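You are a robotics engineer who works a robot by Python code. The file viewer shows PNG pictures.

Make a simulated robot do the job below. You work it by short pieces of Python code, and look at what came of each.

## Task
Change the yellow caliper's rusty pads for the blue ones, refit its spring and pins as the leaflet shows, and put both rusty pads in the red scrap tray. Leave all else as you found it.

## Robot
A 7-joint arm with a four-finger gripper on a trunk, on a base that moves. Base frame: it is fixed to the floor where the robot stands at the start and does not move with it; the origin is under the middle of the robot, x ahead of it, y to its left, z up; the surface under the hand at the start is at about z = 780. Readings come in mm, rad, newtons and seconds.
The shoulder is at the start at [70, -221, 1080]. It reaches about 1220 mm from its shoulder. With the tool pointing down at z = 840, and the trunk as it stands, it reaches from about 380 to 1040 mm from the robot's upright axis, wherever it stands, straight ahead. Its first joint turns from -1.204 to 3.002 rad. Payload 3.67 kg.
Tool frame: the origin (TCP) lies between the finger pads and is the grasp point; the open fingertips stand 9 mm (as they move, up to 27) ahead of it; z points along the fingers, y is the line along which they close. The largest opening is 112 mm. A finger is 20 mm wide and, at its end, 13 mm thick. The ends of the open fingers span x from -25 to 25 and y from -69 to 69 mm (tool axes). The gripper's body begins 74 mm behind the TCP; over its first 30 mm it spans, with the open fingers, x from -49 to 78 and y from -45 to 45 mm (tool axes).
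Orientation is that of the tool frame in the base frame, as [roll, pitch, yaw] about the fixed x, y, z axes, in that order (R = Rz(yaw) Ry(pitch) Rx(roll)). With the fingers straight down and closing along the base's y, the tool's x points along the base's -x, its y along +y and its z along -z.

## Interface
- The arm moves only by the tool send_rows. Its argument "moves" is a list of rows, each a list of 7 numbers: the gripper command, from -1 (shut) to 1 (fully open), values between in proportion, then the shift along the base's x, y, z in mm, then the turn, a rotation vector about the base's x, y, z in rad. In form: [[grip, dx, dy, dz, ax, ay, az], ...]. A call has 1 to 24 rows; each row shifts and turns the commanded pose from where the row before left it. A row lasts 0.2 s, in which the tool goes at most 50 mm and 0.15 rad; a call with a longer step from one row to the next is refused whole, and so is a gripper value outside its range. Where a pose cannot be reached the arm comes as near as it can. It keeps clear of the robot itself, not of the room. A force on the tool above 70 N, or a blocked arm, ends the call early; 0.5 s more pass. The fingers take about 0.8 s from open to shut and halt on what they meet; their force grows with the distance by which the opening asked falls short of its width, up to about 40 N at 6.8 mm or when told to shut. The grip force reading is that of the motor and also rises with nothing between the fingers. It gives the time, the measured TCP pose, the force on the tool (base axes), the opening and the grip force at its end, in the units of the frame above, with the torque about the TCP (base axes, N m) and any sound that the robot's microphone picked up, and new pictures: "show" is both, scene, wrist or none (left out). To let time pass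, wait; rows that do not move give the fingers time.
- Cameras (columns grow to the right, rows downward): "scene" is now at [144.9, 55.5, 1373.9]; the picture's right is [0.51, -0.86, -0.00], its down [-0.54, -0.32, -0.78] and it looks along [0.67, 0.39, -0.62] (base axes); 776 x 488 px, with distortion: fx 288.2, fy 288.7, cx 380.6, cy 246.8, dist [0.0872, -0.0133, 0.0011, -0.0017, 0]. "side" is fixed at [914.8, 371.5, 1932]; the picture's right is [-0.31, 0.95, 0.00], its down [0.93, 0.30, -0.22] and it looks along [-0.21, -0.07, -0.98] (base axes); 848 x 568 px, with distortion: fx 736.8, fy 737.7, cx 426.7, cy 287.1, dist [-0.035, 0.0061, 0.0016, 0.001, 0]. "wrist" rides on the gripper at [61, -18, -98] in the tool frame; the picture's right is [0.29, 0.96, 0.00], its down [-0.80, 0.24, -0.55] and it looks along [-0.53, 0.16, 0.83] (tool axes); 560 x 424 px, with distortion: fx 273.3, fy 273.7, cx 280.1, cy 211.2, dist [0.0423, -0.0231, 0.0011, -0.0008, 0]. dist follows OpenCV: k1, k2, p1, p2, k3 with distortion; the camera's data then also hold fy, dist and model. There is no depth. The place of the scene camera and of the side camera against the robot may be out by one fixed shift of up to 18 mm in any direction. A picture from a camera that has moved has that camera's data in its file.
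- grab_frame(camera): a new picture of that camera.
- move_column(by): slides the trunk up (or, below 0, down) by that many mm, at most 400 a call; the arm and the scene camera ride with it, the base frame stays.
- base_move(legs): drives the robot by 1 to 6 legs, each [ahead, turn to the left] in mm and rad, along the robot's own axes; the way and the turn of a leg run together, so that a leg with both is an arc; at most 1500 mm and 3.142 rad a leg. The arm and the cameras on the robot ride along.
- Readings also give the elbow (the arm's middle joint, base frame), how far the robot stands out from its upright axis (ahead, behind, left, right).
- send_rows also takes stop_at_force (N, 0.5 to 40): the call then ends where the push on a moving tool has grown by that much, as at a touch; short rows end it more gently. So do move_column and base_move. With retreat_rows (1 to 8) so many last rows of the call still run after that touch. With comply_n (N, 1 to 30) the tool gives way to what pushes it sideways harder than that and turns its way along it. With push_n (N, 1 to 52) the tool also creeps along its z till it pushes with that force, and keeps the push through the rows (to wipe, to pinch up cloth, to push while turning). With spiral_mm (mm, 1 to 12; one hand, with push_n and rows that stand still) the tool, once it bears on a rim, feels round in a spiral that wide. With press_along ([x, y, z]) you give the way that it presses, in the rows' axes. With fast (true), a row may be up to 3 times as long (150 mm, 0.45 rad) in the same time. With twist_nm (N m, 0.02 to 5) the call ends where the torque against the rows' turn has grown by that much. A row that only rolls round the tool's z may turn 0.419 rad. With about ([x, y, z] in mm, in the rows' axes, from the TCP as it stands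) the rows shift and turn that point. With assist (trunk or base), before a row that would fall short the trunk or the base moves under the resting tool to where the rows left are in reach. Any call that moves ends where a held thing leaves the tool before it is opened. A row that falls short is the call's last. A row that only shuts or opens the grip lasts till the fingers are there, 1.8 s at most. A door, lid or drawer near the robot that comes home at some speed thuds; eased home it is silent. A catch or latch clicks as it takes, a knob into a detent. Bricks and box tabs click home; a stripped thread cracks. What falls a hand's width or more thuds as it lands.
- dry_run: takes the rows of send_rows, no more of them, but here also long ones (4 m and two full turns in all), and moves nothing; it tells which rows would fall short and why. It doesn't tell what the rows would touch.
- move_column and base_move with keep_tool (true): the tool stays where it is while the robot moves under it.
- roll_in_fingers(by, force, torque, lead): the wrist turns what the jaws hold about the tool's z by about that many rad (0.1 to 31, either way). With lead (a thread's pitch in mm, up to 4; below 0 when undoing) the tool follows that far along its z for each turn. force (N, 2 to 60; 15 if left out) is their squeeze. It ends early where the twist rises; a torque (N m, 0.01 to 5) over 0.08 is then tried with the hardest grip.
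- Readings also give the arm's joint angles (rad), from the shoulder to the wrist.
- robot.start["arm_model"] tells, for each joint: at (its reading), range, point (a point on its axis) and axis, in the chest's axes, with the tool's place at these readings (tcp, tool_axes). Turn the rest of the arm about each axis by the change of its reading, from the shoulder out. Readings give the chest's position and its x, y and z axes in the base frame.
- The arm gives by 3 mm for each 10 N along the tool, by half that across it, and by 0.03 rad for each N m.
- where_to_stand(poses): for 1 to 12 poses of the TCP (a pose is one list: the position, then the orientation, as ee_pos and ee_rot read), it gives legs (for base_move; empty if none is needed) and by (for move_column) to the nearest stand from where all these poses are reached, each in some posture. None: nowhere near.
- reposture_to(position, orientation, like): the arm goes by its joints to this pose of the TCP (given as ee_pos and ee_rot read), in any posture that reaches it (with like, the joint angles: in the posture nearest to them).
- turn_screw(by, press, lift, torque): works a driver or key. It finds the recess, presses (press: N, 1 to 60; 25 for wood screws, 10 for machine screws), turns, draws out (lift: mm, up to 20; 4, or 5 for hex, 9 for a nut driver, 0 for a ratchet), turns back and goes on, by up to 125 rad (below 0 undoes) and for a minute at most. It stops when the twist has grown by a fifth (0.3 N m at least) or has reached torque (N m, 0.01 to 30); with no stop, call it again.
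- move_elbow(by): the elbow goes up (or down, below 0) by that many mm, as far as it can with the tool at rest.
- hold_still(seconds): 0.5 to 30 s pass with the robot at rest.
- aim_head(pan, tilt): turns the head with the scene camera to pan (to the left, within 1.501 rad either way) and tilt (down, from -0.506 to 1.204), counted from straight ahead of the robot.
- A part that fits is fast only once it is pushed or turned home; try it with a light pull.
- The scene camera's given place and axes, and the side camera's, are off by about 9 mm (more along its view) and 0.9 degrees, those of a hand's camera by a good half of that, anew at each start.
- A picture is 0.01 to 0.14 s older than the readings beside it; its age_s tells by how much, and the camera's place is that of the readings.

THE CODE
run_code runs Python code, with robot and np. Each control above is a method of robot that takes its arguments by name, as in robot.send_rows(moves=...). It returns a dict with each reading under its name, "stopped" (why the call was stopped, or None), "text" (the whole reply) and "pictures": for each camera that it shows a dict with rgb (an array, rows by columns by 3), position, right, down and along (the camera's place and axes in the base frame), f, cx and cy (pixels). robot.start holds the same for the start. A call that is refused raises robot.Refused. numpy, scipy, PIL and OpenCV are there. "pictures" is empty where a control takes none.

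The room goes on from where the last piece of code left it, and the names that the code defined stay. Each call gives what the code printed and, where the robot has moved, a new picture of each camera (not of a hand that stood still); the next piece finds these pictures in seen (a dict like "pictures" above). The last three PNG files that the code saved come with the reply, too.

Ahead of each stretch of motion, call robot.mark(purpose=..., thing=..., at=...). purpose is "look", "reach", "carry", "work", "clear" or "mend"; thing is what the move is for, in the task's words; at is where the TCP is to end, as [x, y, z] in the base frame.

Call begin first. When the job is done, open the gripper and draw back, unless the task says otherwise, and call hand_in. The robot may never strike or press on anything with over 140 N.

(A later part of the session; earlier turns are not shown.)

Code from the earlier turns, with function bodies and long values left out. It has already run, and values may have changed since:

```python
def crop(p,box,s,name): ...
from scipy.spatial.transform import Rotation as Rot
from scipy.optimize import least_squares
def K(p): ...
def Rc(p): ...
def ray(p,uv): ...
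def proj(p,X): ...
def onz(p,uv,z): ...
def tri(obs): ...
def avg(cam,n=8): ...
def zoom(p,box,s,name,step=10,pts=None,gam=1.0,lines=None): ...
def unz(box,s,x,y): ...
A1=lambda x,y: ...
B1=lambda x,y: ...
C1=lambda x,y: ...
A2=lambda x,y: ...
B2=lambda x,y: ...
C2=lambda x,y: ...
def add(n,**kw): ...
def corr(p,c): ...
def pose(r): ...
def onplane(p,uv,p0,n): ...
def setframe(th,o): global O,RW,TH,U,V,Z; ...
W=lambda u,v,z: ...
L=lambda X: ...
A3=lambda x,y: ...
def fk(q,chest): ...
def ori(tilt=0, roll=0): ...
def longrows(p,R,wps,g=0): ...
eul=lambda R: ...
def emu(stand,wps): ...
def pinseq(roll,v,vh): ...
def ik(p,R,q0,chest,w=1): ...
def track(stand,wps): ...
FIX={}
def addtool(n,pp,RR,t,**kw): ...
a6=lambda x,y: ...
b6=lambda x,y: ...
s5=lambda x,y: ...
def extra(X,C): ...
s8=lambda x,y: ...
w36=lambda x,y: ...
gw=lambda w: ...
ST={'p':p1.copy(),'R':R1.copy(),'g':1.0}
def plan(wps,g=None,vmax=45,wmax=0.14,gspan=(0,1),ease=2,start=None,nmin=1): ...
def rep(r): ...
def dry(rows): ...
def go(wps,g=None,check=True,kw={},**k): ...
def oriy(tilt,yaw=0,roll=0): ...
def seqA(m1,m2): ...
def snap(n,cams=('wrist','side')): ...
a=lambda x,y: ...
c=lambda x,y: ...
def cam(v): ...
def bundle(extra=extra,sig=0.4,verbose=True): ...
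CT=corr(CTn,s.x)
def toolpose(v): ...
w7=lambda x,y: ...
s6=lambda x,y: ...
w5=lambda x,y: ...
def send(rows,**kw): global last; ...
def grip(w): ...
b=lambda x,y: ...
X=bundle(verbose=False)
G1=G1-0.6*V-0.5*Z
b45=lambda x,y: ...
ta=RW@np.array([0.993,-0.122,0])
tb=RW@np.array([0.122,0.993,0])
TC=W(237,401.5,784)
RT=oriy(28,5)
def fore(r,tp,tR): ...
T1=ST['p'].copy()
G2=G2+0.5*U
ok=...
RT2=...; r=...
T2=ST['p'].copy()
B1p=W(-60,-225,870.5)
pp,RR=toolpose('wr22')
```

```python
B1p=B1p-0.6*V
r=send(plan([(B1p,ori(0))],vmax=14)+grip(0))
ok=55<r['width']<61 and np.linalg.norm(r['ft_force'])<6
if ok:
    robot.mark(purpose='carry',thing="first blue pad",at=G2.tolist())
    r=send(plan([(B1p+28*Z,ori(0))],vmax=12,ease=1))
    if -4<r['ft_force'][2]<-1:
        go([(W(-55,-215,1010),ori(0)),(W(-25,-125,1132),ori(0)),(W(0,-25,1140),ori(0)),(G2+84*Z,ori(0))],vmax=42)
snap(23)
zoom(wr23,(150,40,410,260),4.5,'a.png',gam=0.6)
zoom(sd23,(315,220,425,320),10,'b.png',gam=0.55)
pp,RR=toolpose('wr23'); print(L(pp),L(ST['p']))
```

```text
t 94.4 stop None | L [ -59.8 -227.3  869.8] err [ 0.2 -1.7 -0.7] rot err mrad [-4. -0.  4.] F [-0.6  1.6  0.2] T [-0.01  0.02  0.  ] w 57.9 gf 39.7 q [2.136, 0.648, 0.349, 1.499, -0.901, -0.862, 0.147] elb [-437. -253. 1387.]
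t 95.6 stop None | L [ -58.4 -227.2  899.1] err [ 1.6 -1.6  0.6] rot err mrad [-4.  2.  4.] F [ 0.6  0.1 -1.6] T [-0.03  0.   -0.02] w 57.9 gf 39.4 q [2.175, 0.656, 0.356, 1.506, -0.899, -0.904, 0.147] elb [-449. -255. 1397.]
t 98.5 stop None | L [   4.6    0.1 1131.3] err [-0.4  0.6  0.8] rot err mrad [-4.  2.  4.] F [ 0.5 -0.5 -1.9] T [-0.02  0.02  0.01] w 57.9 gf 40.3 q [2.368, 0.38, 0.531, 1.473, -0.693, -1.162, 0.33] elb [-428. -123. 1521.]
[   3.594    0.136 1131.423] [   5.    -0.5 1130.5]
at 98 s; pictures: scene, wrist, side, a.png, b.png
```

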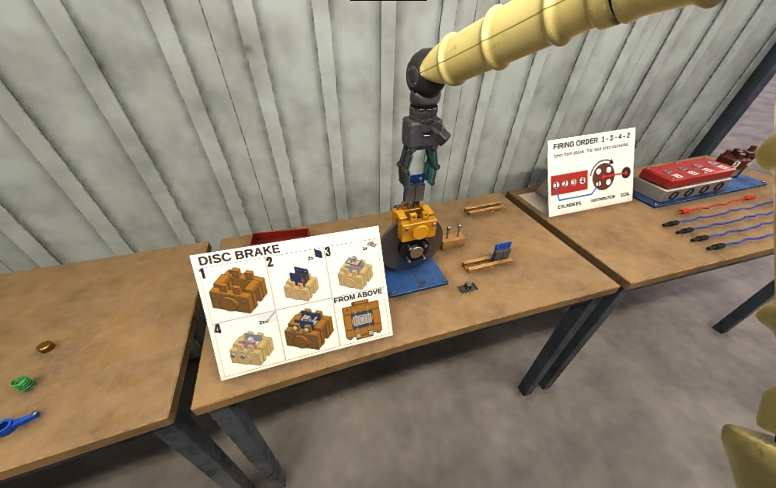

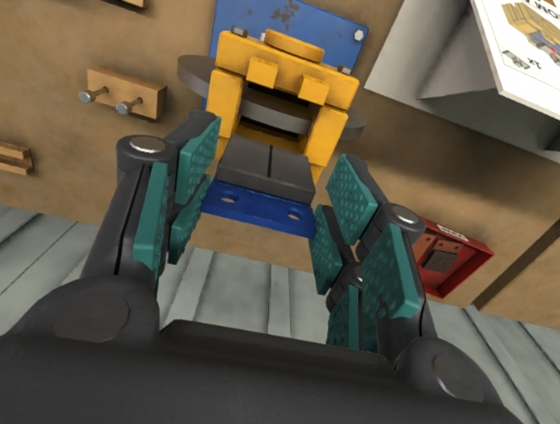

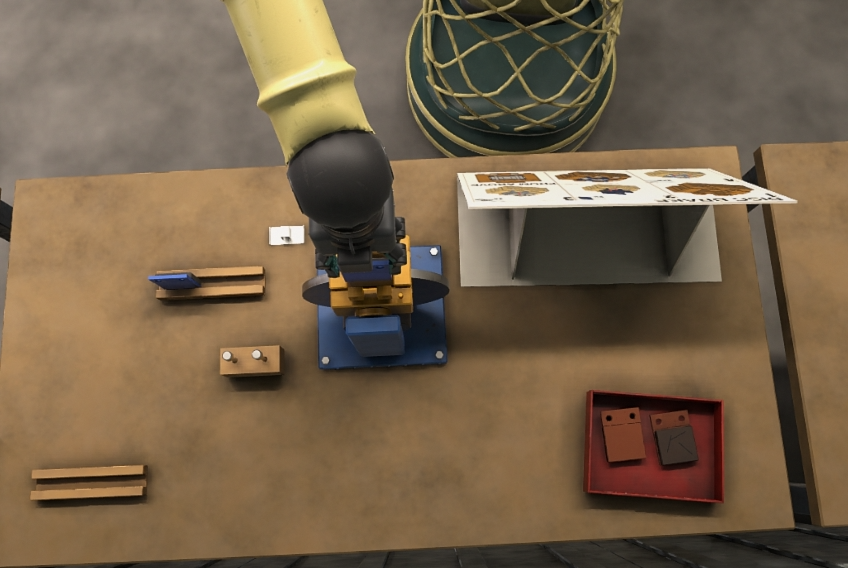

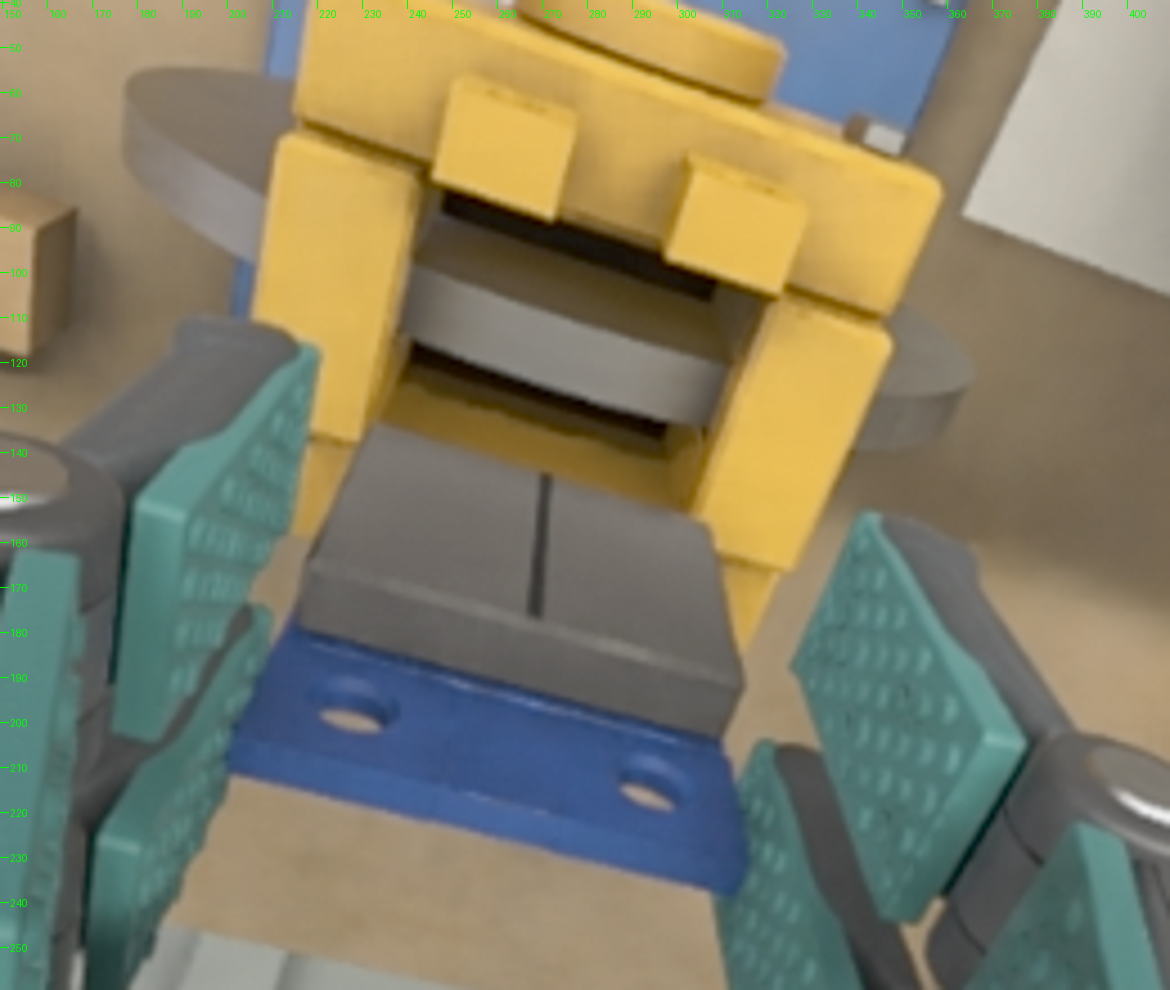

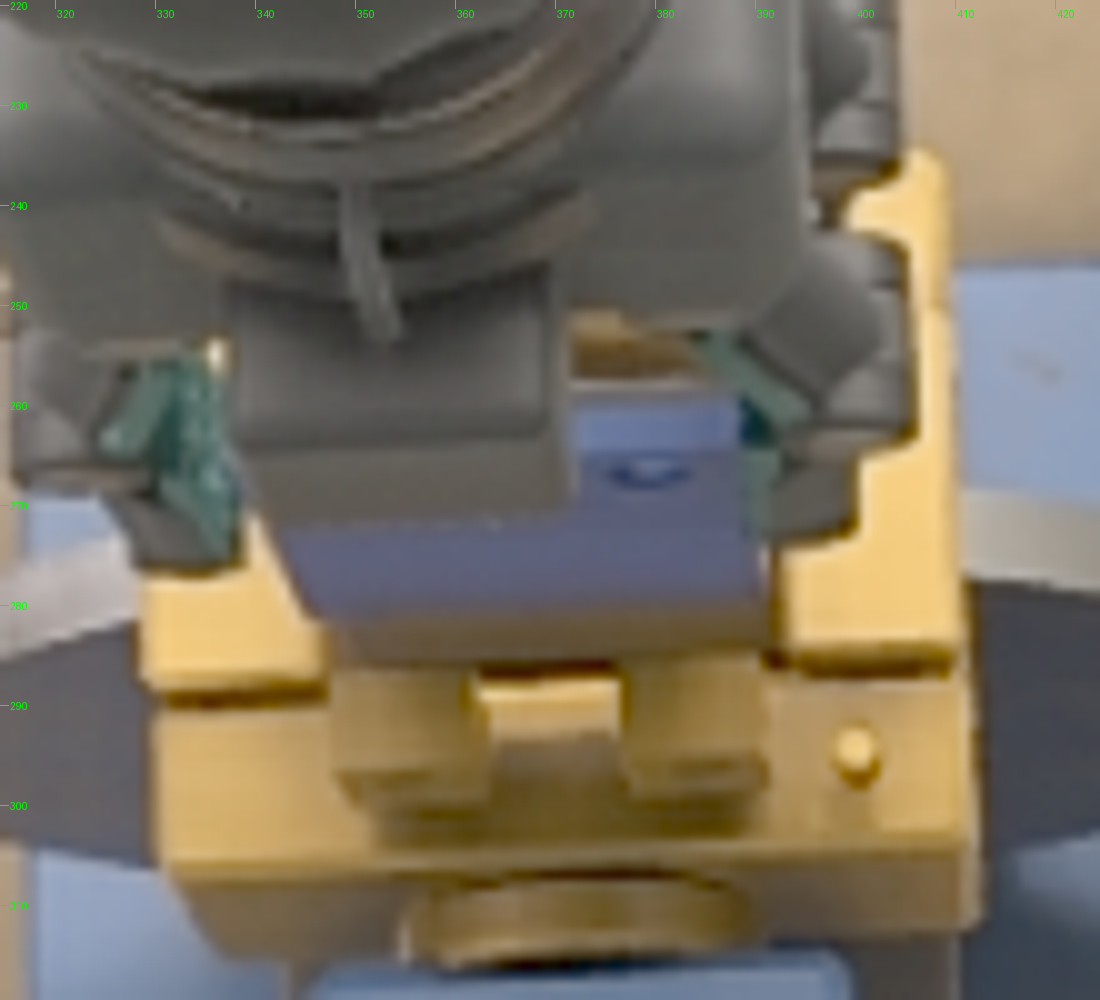

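```python
s10=lambda x,y:unz((315,220),10,x,y); sd=cam('sd0')
print('pad bottom rear',[L(onz(sd,s10(*qq),1044.5)).round(1) for qq in [(310,615),(762,592)]],'top',[L(onz(sd,s10(*qq),1120.7)).round(1) for qq in [(650,398),(650,449)]])
for z in (1004,1008): print('disc',z,[L(onz(sd,s10(*qq),z)).round(1) for qq in [(560,468),(560,573)]],'wall',L(onz(sd,s10(540,341),z)).round(1),[L(onz(cam('wr23'),b45(*qq),z)).round(1) for qq in [(570,328),(555,393)]])
print('bridges',[L(onz(sd,s10(*qq),1017)).round(1) for qq in [(318,500),(783,480)]])
def fitpose(model,uvs,x0,camT=None):
    camT=camT or CT
    f=lambda x:(proj(camT,Rot.from_rotvec(x[3:]).apply(model)+x[:3])-uvs).ravel()
    s=least_squares(lambda x:np.r_[f(x)/0.4,(x[3:]-x0[3:])/0.03],np.array(x0,float),x_scale='jac'); return s.x,f(s.x).round(1)
# pad model: origin top centre of plate, +x lining side, z down
PM=np.array([(2.5,-29,0),(2.5,29,0),(-2.5,-29,0),(-2.5,29,0),(11.8,-27.5,23.5),(11.8,27.5,23.5),(11.8,-27.5,76),(11.8,27.5,76)])
for nm,qs in [('blue',[(238,737),(750,855),(229,772),(738,895),(308,564),(744,689),(381,423),(708,524)]),('rusty',[(238,737),(750,855),(229,772),(737,893),(307,564),(742,688),(374,429),(704,530)])]:
    x,e=fitpose(PM,np.array([b45(*qq) for qq in qs]),np.array([-15,0,11,0,0,0.])); print(nm,x,e)
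    pp,RR=toolpose('wr23' if nm=='blue' else 'wr20'); print(L(pp+(Rot.from_rotvec(x[3:]).apply(PM)+x[:3])@RR.T).round(1))
print('lugs wr23',[L(onz(cam('wr23'),b45(*qq),1033.4)).round(1) for qq in [(504,154),(736,232)]],'wr20',[L(onz(cam('wr20'),b45(*qq),1033.4)).round(1) for qq in [(502,140),(726,216)]])
```

```text
pad bottom rear [array([  20.6,  -28. , 1044.5]), array([  20.4,   27.8, 1044.5])] top [array([  15.9,   19. , 1120.7]), array([  21.9,   18.8, 1120.7])]
disc 1004 [array([  -7.3,    0.6, 1004. ]), array([   6.7,    0.2, 1004. ])] wall [ -24.5   -1.5 1004. ] [array([  -6.4,   -0.5, 1004. ]), array([   5.4,    0.1, 1004. ])]
disc 1008 [array([  -6.2,    0.9, 1008. ]), array([   7.7,    0.5, 1008. ])] wall [ -23.3   -1.2 1008. ] [array([  -7.3,   -0.8, 1008. ]), array([   4.3,   -0.1, 1008. ])]
bridges [array([  -1.2,  -29.5, 1017. ]), array([  -0.9,   29.9, 1017. ])]
blue [-15.526   0.188  11.632  -0.004   0.005  -0.003] [-0.1 -0.8  0.   1.2  0.5 -0.2 -0.7 -0.4  0.3  0.7  0.4 -0.7 -1.4  0.3
  1.  -0.1]
[[  16.7  -28.7 1119.8]
 [  16.4   29.3 1119.8]
 [  21.7  -28.7 1119.7]
 [  21.4   29.3 1119.7]
 [   7.2  -27.3 1096.3]
 [   6.9   27.7 1096.3]
 [   6.8  -27.3 1043.8]
 [   6.5   27.7 1043.8]]
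rusty [-15.364   0.185  11.557   0.003  -0.012  -0.   ] [-0.1 -0.9  0.1  0.8  0.4 -0.2 -0.5 -0.2  0.1  1.   0.3 -0.4 -0.9  0.2
  0.6 -0.3]
[[  18.2  -27.9 1128.3]
 [  18.    30.1 1127.9]
 [  23.2  -27.9 1128.3]
 [  23.    30.1 1127.9]
 [   9.1  -26.7 1104.7]
 [   8.9   28.3 1104.3]
 [   9.5  -27.  1052.2]
 [   9.3   28.  1051.8]]
lugs wr23 [array([ -33.4,  -18.1, 1033.4]), array([ -33.6,   17.5, 1033.4])] wr20 [array([ -32.4,  -18.4, 1033.4]), array([ -32.6,   17.2, 1033.4])]
at 98 s; pictures: none, as the robot has not moved
```

```python
G2b=G2+0.8*U
r=send(plan([(G2b+70*Z,ori(0)),(G2b-3*Z,ori(0))],vmax=5,ease=0),stop_at_force=6)
snap(24)
zoom(wr24,(150,40,410,260),4.5,'a.png',gam=0.6)
pp,RR=toolpose('wr24'); print(L(pp),L(ST['p']))
```

```text
t 102.4 stop None | L [   4.5    0.3 1046. ] err [-1.3  0.8  2.5] rot err mrad [-4. -0.  4.] F [-0.2 -0.  -1.4] T [ 0.01  0.02 -0.02] w 57.9 gf 40.0 q [2.288, 0.372, 0.499, 1.513, -0.73, -1.037, 0.354] elb [-404. -125. 1490.]
[   4.823   -1.112 1046.797] [   5.8   -0.5 1043.5]
at 102 s; pictures: scene, wrist, side, a.png
```

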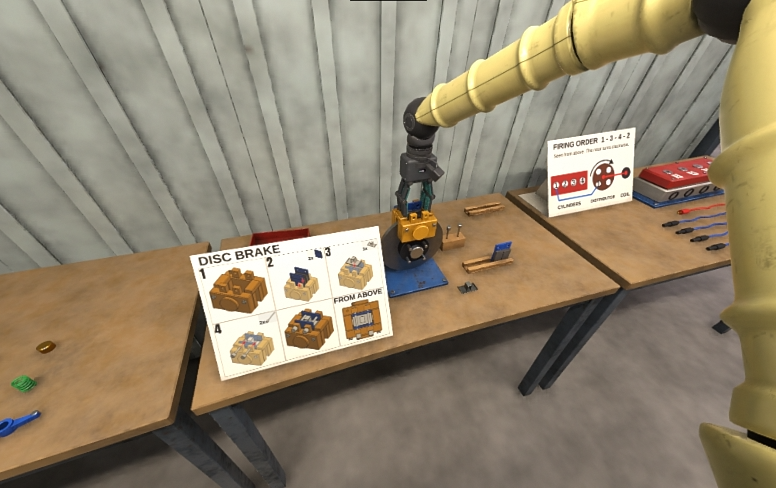

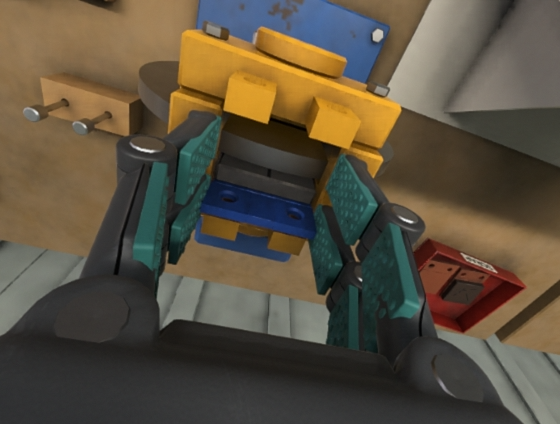

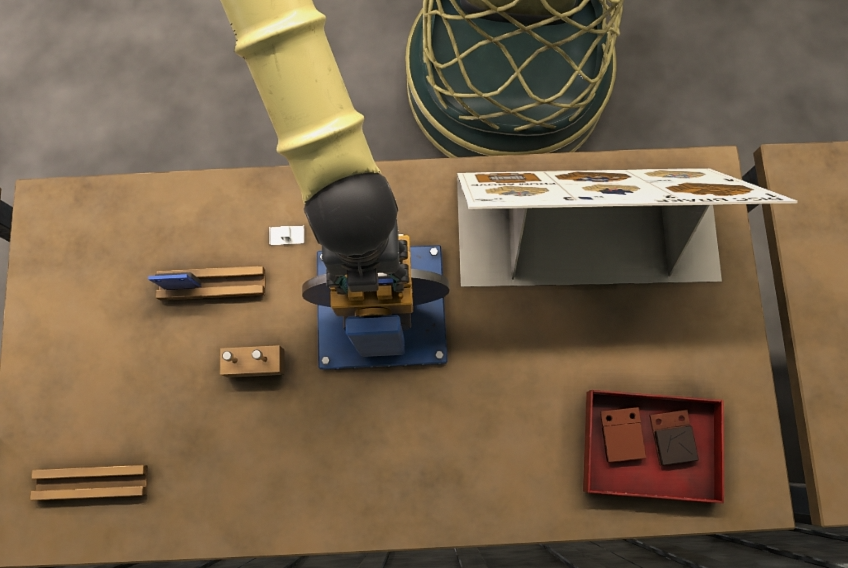

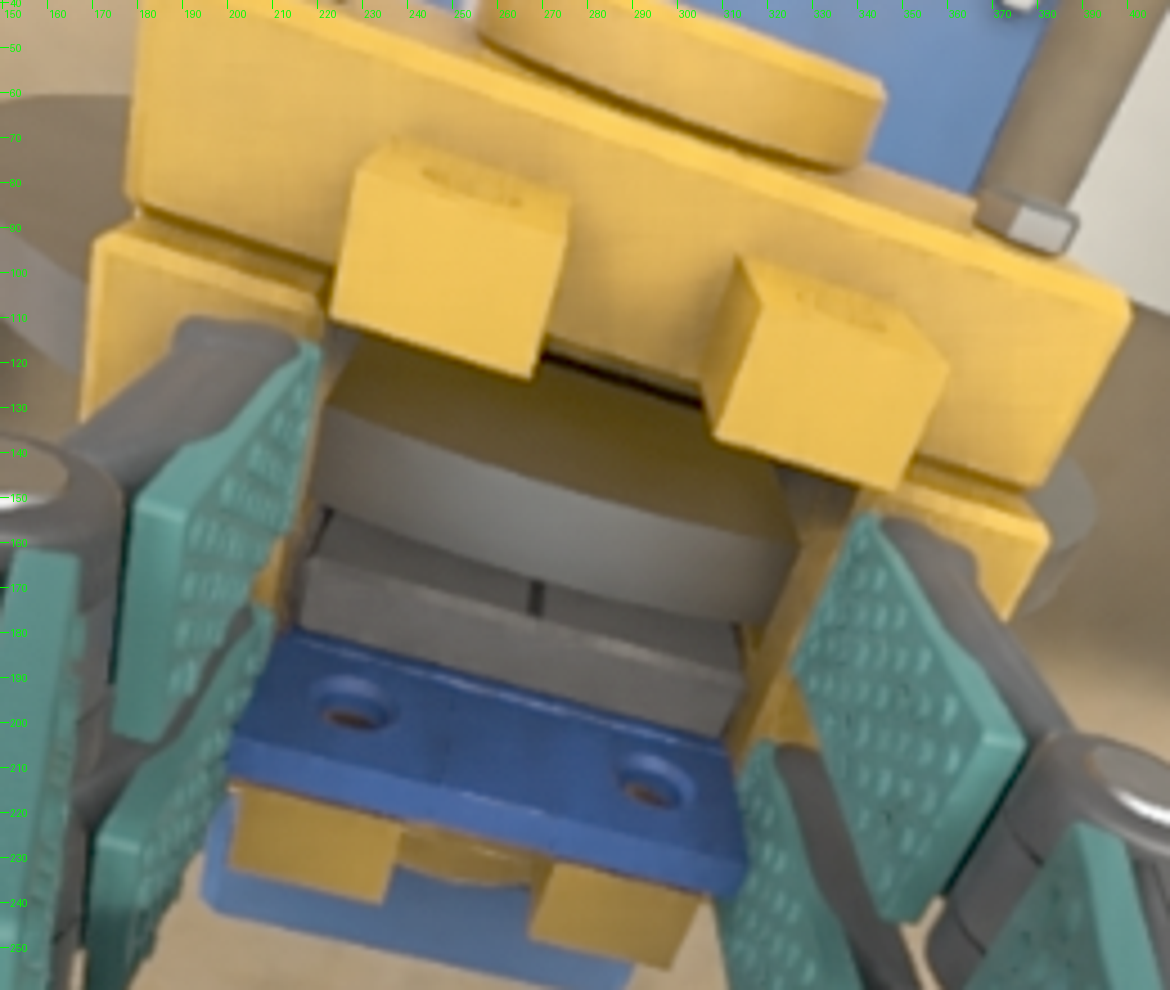

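```python
robot.mark(purpose='work',thing="first blue pad",at=(ST['p']-2*Z).tolist())
r=send(plan([(ST['p']-3*Z,ori(0))],vmax=1.0,ease=0),stop_at_force=6)
```

```text
t 103.5 stop stopped in row 3: the force on the tool changed by as much as was asked; the commanded pose now lies on the row's line, as far along as the tool got | L [   4.6    0.2 1046. ] err [-1.2  0.7  0. ] rot err mrad [-4.  2.  4.] F [-1.1 -0.4 -0.4] T [ 0.01  0.02 -0.01] w 57.9 gf 39.9 q [2.288, 0.372, 0.497, 1.513, -0.728, -1.037, 0.354] elb [-400. -122. 1488.]
    {'stopped in row 3': "the force on the tool changed by as much as was asked; the commanded pose now lies on the row's line, as far along as the tool got"}
at 104 s; pictures: scene, wrist, side
```

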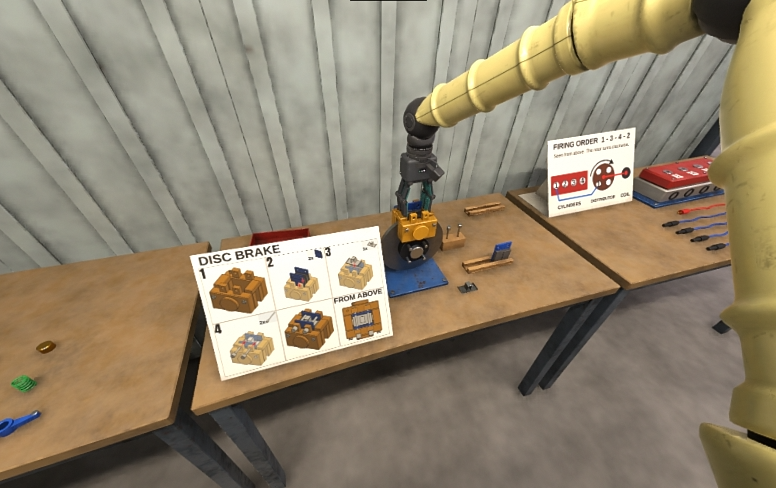

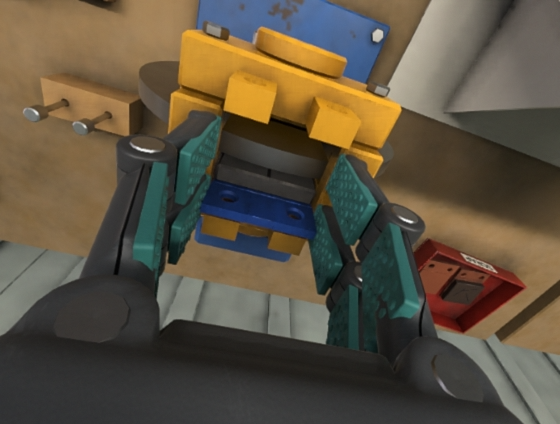

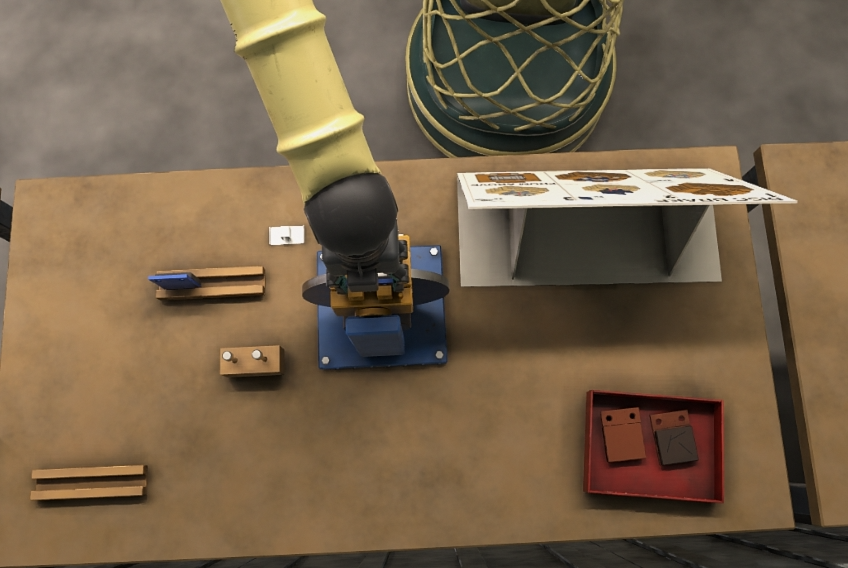

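```python
B2p=W(-30,-315.6,870.5); P_=ST['p'].copy()
def seq2(s): return [(P_+38*Z,ori(0)),(W(0,-110,1085),ori(0,s*55)),(W(-20,-270,1010),ori(0,s*135)),(B2p+35*Z,ori(0,s*180))]
def seq3(s): return [(W(-32,-295,1010),ori(0,s*140)),(W(-34,-150,1135),ori(0,s*55)),(W(-34.5,-25,1140),ori(0,s*5)),(G1+84*Z,ori(0))]
for s in (1,-1):
    print(s,robot.dry_run(moves=longrows(ST['p'],ST['R'],seq2(s)+[(B2p,ori(0,s*180)),(B2p+28*Z,ori(0,s*180))]+seq3(s)))['text'])
```

```text
1 every row is in reach
-1 every row is in reach
at 104 s; pictures: scene, wrist, side
```

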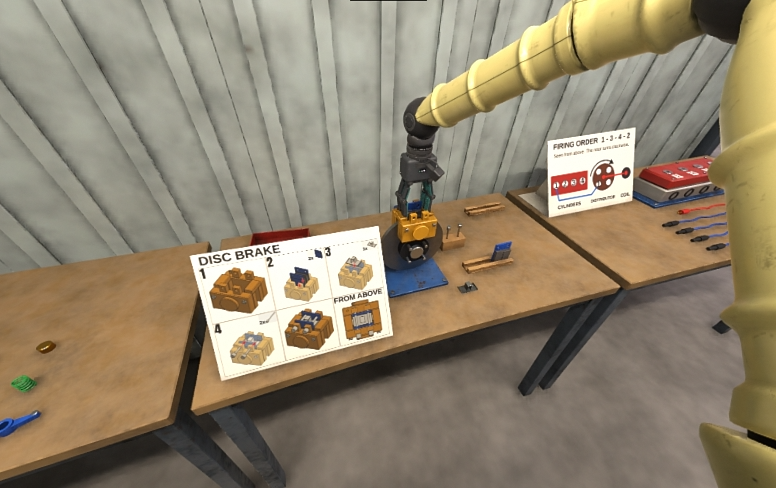

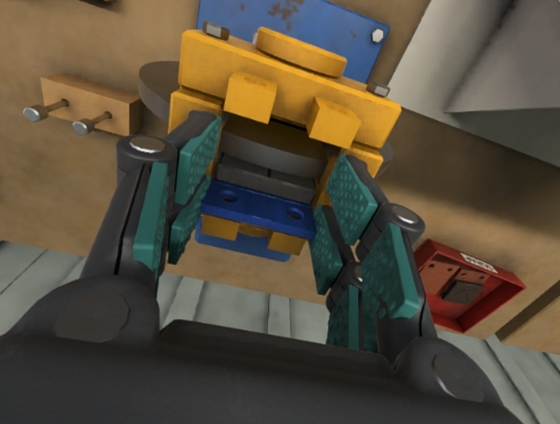

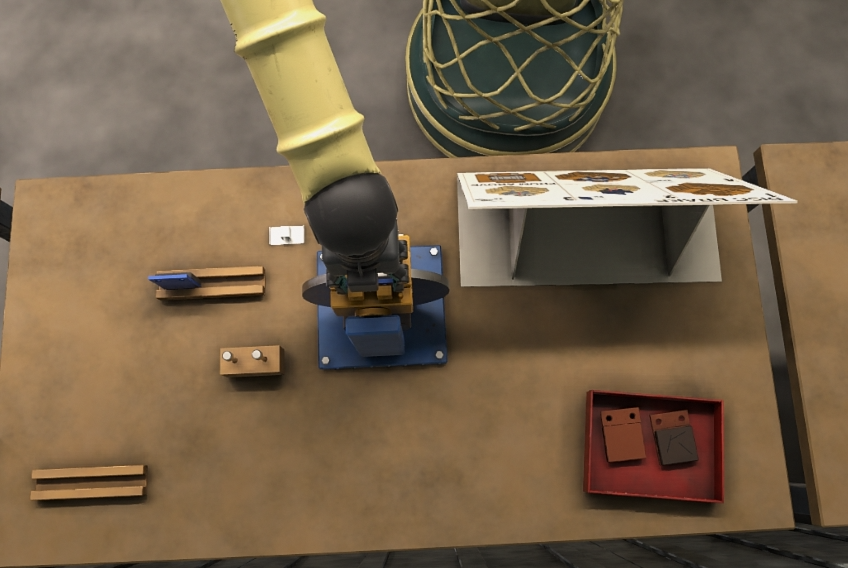

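```python
robot.mark(purpose='clear',thing="first blue pad",at=(P_+38*Z).tolist())
send(grip(72))
robot.mark(purpose='reach',thing="second blue pad",at=B2p.tolist())
rows=plan(seq2(1),vmax=48,wmax=0.149,ease=1); print(len(rows),max(np.linalg.norm(x[4:]) for x in rows))
go(seq2(1),vmax=48,wmax=0.149,ease=1)
snap(25)
zoom(wr25,(130,40,410,260),4.5,'a.png',gam=0.7,pts=proj(cam('wr25'),[X[n] for n in ('padRl','padRr','rackFR')]))
zoom(sd25,(315,220,425,320),10,'b.png',gam=0.55)
pp,RR=toolpose('wr25'); print(L(pp),L(pp+RR@[-15,0,26]),L(ST['p']))
```

```text
t 104.2 stop None | L [   7.    -1.1 1045.4] err [ 1.2 -0.6 -0.6] rot err mrad [-4.  2.  4.] F [ 0.2  0.  -0.4] T [ 0.04 -0.01  0.  ] w 71.3 gf 0.0 q [2.286, 0.372, 0.499, 1.51, -0.728, -1.038, 0.353] elb [-400. -122. 1488.]
    {'mean force': [-0.37, 0.3, 0.1]}
23 0.14648568960330624
t 109.2 stop None | L [ -30.1 -315.4  906.1] err [-0.1  0.2  0.6] rot err mrad [ 8. -3. -3.] F [-0.4 -0.1  0. ] T [ 0.04  0.03 -0.01] w 71.3 gf 0.0 q [2.131, 0.291, -0.223, 1.276, 0.063, -0.831, 2.578] elb [-353. -119. 1424.]
[ -31.287 -313.962  905.513] [ -46.169 -313.756  879.446] [ -30.  -315.6  905.5]
at 109 s; pictures: scene, wrist, side, a.png, b.png
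```

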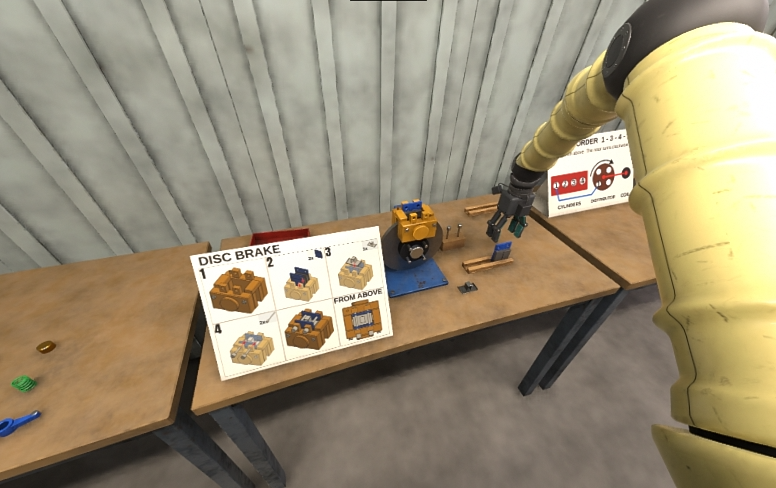

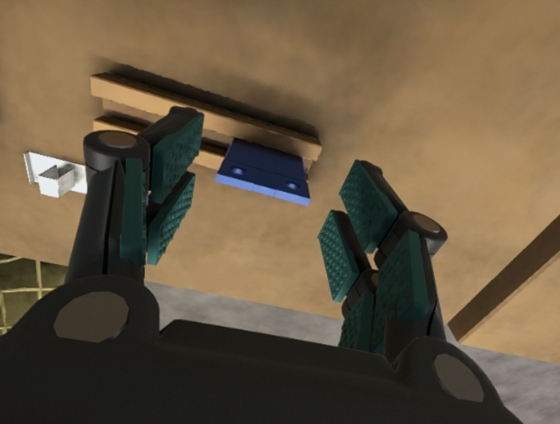

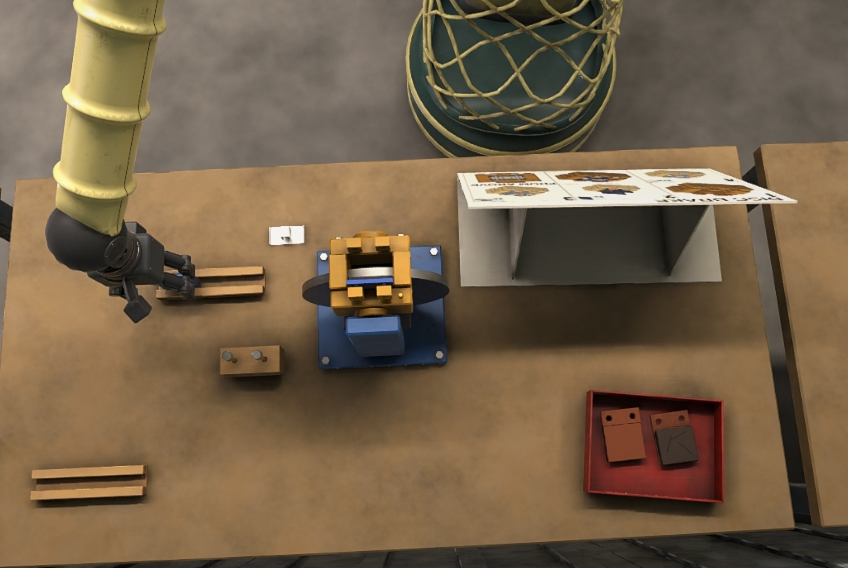

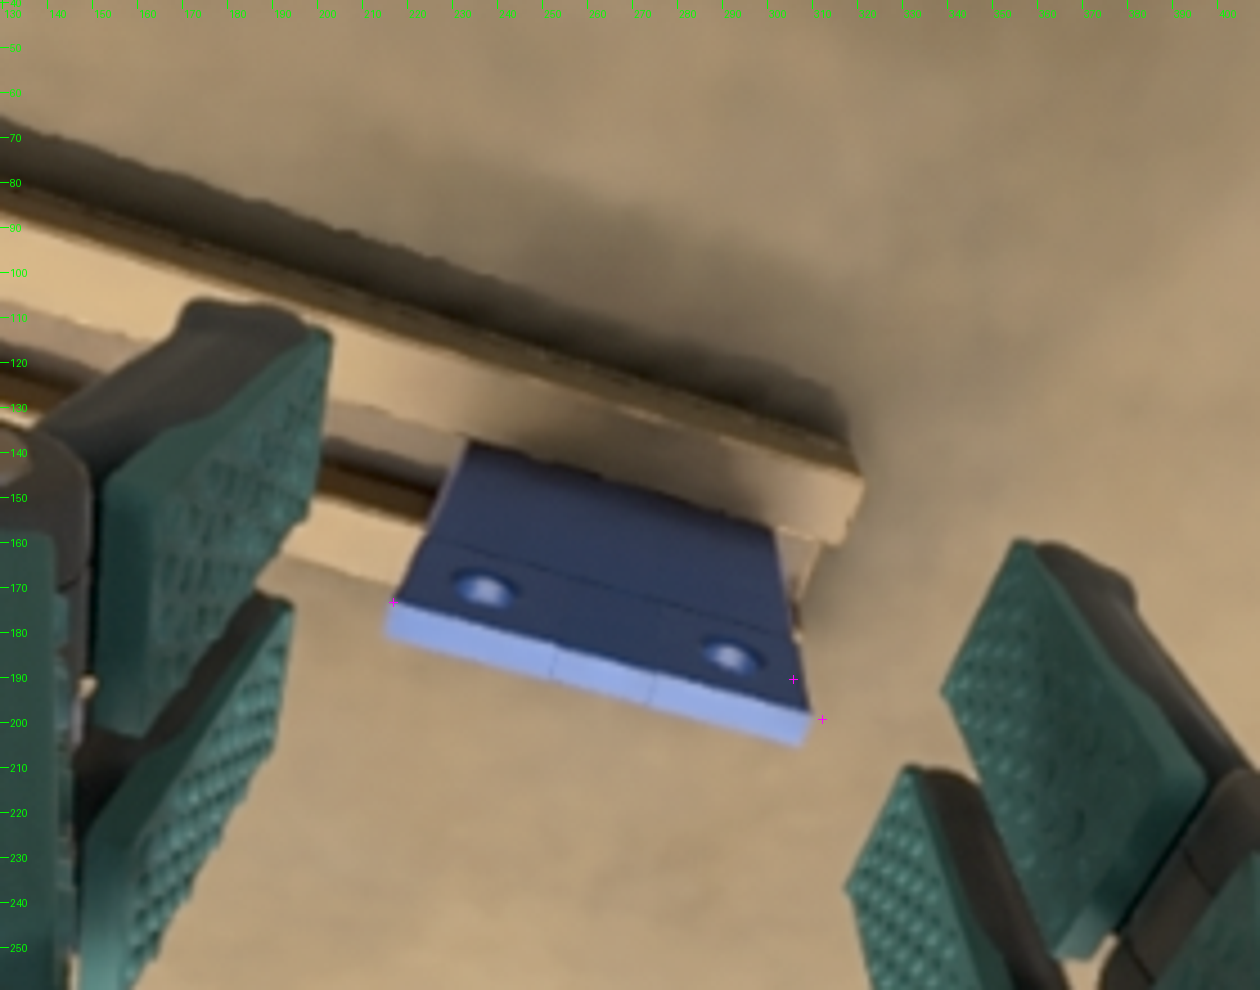

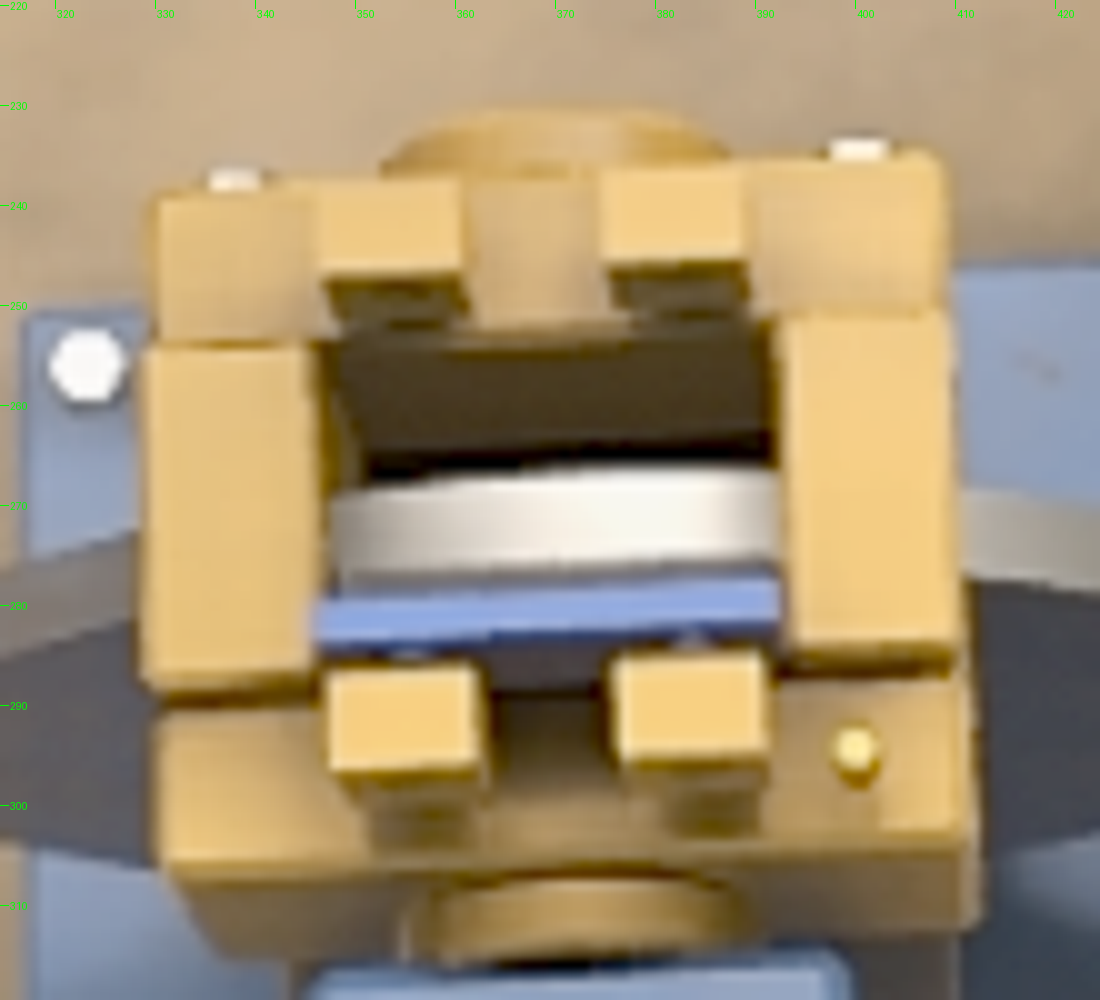

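```python
B2p=B2p-1.0*U-0.3*V
r=send(plan([(B2p,ori(0,180))],vmax=14)+grip(0))
ok=55<r['width']<61 and np.linalg.norm(r['ft_force'])<6
if ok:
    robot.mark(purpose='carry',thing="second blue pad",at=G1.tolist())
    r=send(plan([(B2p+28*Z,ori(0,180))],vmax=12,ease=1))
    if -4<r['ft_force'][2]<-1:
        go(seq3(1),vmax=46,wmax=0.149,ease=1)
snap(26)
zoom(wr26,(150,40,410,260),4.5,'a.png',gam=0.6)
zoom(sd26,(315,220,425,320),10,'b.png',gam=0.55)
pp,RR=toolpose('wr26'); print(L(pp),L(ST['p']))
```

```text
t 111.4 stop None | L [ -30.6 -316.4  869. ] err [ 0.4 -0.5 -1.5] rot err mrad [ 5.  1. -1.] F [-0.9 -0.6  0.5] T [0.01 0.05 0.03] w 57.8 gf 39.9 q [2.08, 0.295, -0.218, 1.265, 0.075, -0.798, 2.567] elb [-342. -119. 1400.]
t 112.7 stop None | L [ -29.7 -314.7  898.2] err [ 1.3  1.2 -0.3] rot err mrad [ 4. -1. -0.] F [-0.3 -0.7 -2.3] T [-0.   -0.01  0.01] w 57.8 gf 40.5 q [2.122, 0.284, -0.234, 1.279, 0.079, -0.82, 2.567] elb [-348. -114. 1418.]
t 117.6 stop None | L [ -32.8   -1.8 1128. ] err [ 1.7 -1.2 -2.5] rot err mrad [1. 4. 3.] F [-0.   0.2 -2.9] T [0.01 0.02 0.  ] w 57.8 gf 39.5 q [2.431, 0.405, 0.492, 1.588, -0.689, -1.114, 0.351] elb [-455. -132. 1537.]
[ -33.402   -1.841 1126.593] [ -34.5   -0.6 1130.5]
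at 118 s; pictures: scene, wrist, side, a.png, b.png
```

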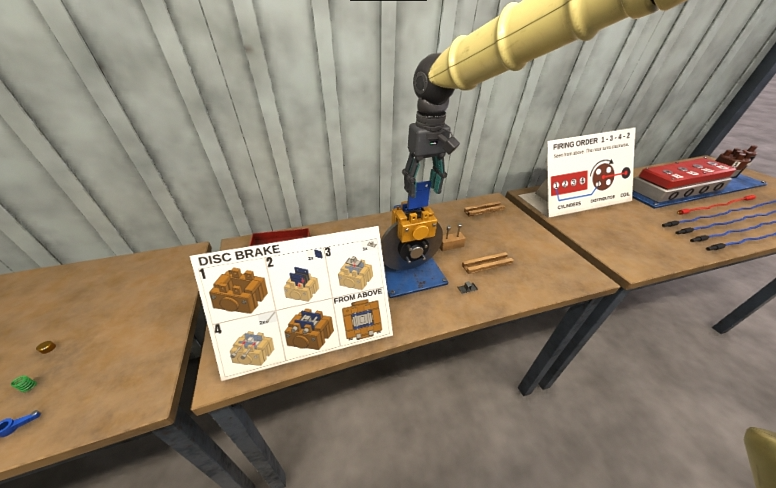

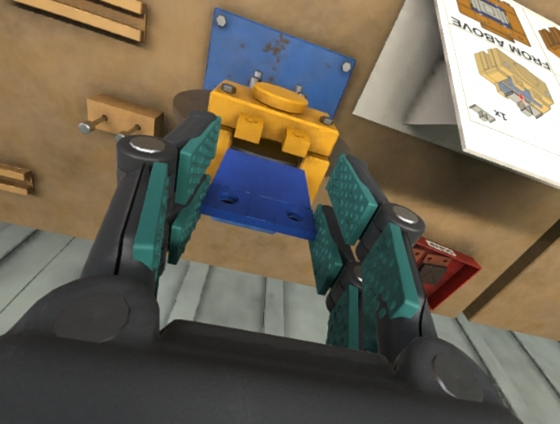

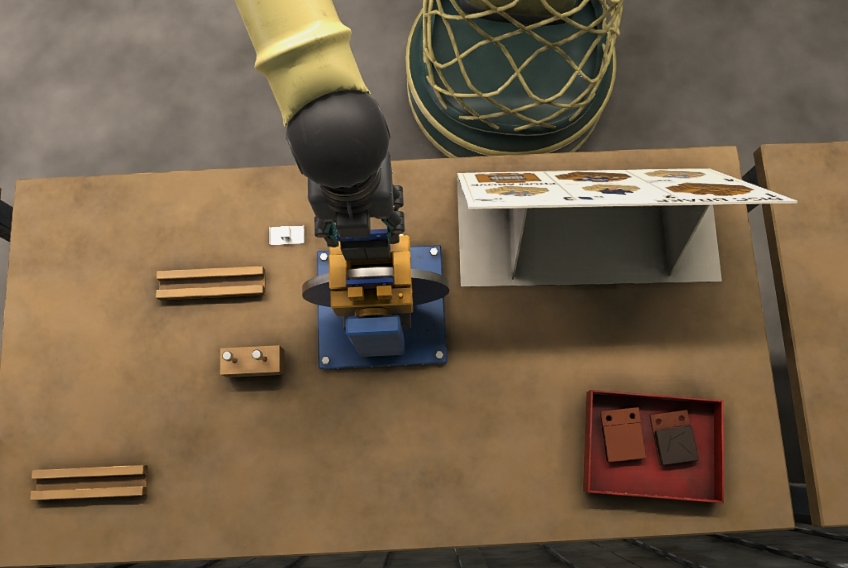

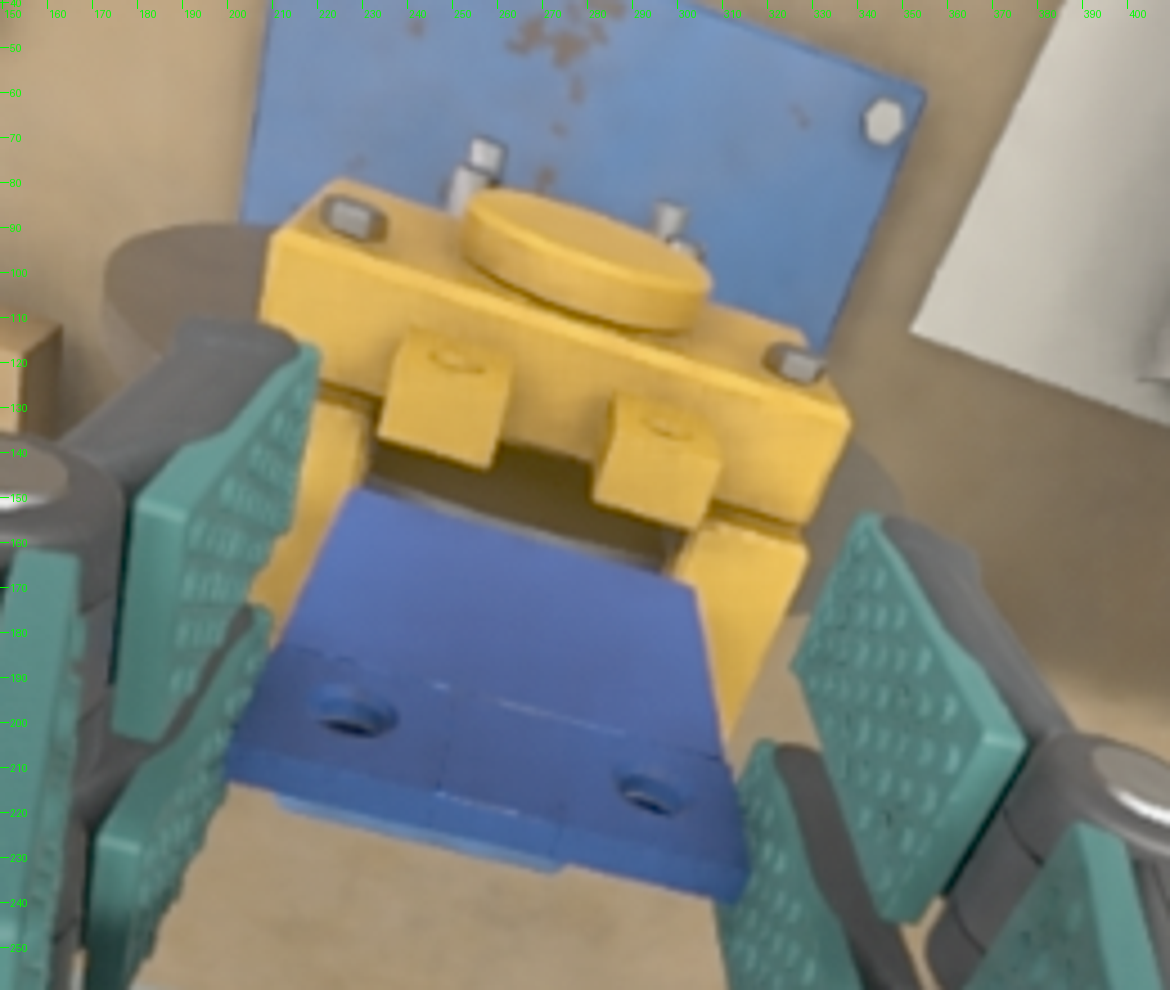

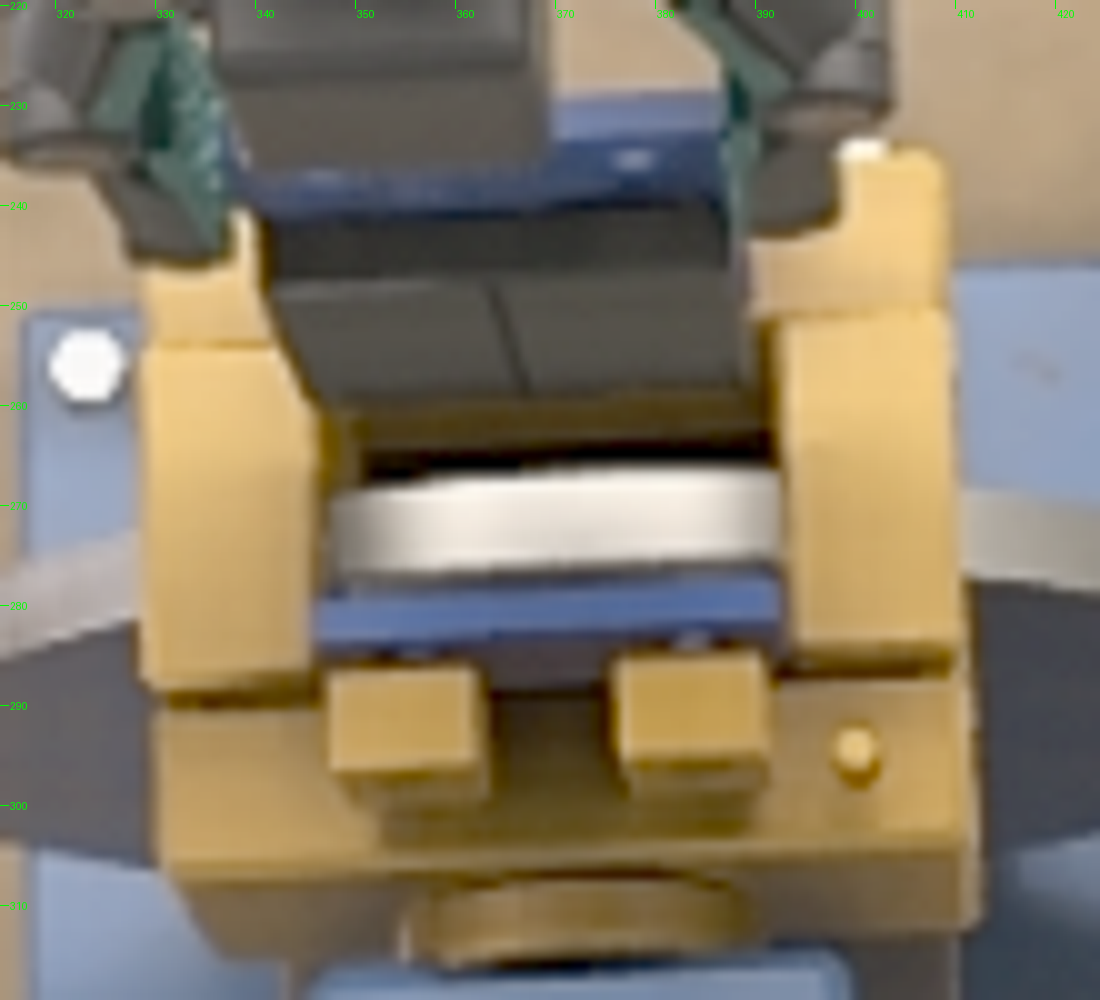

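```python
PM2=np.array([(2.5,-29,0),(2.5,29,0),(-2.5,-29,0),(-2.5,29,0),(2.5,-29,76),(2.5,29,76)])
for nm,v,qs,lg,sb in [('blue','wr26',[(236,745),(750,867),(225,780),(737,904),(353,486),(697,588)],[(445,416),(657,478)],[(315,407),(742,384)]),('rusty','wr17',[(238,737),(750,855),(229,772),(737,893),(349,488),(694,585)],[(448,406),(650,466)],[(310,378),(738,357)])]:
    x,e=fitpose(PM2,np.array([b45(*qq) for qq in qs]),np.array([-15,0,11,0,0,0.])); print(nm,x,e)
    pp,RR=toolpose(v); Pw=L(pp+(Rot.from_rotvec(x[3:]).apply(PM2)+x[:3])@RR.T); print(Pw.round(1))
    print('lugs',[L(onz(cam(v),b45(*qq),1033.4)).round(1) for qq in lg],'side lining bottom',[L(onz(sd,s10(*qq),Pw[-1,2])).round(1) for qq in sb])
```

```text
blue [-15.828   0.226  10.273  -0.002  -0.007  -0.002] [-0.3 -0.5  0.2  0.6  0.6  0.2 -0.4 -0.3 -0.6  0.3  0.5 -0.3]
[[ -20.   -30.6 1116.1]
 [ -20.3   27.4 1116.3]
 [ -15.   -30.5 1116.1]
 [ -15.3   27.5 1116.3]
 [ -19.9  -30.3 1040.1]
 [ -20.2   27.7 1040.3]]
lugs [array([ -33. ,  -18.9, 1033.4]), array([ -33.3,   16.2, 1033.4])] side lining bottom [array([  -7. ,  -27.2, 1040.3]), array([  -7.4,   26.1, 1040.3])]
rusty [-15.423   0.201  11.572   0.003  -0.02   -0.008] [-0.2 -0.4  0.2  0.6  0.3  0.3 -0.3 -0.4 -0.2  0.1  0.2 -0.1]
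[[ -22.3  -29.9 1126.8]
 [ -22.9   28.1 1126.6]
 [ -17.3  -29.9 1126.9]
 [ -17.9   28.1 1126.7]
 [ -20.8  -30.2 1050.8]
 [ -21.4   27.8 1050.6]]
lugs [array([ -32.5,  -18.4, 1033.4]), array([ -32.7,   16.9, 1033.4])] side lining bottom [array([  -7.9,  -26.7, 1050.6]), array([  -8. ,   26.1, 1050.6])]
at 118 s; pictures: none, as the robot has not moved
```

```python
G1b=G1-0.8*U+0.2*V
r=send(plan([(G1b+70*Z,ori(0)),(G1b-8*Z,ori(0))],vmax=4.5,ease=0),stop_at_force=6)
snap(27)
zoom(wr27,(150,40,410,260),4.5,'a.png',gam=0.6)
zoom(sd27,(315,220,425,320),10,'b.png',gam=0.55)
pp,RR=toolpose('wr27'); print(L(pp),L(ST['p']))
zoom(sd27,(255,212,315,258),16,'c.png',step=5,gam=1.6)
```

```text
t 122.2 stop stopped in row 21: the force on the tool changed by as much as was asked; the commanded pose now lies on the row's line, as far along as the tool got | L [ -35.8   -1.1 1045.8] err [-0.5 -0.7  0. ] rot err mrad [-1.  4.  2.] F [-0.1 -0.4 -1.2] T [-0.03  0.01  0.01] w 57.8 gf 40.0 q [2.353, 0.398, 0.464, 1.632, -0.738, -0.99, 0.387] elb [-427. -134. 1505.]
    {'stopped in row 21': "the force on the tool changed by as much as was asked; the commanded pose now lies on the row's line, as far along as the tool got"}
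[ -35.798   -0.03  1045.565] [ -35.3   -0.4 1045.8]
at 122 s; pictures: scene, wrist, side, a.png, b.png, c.png
```

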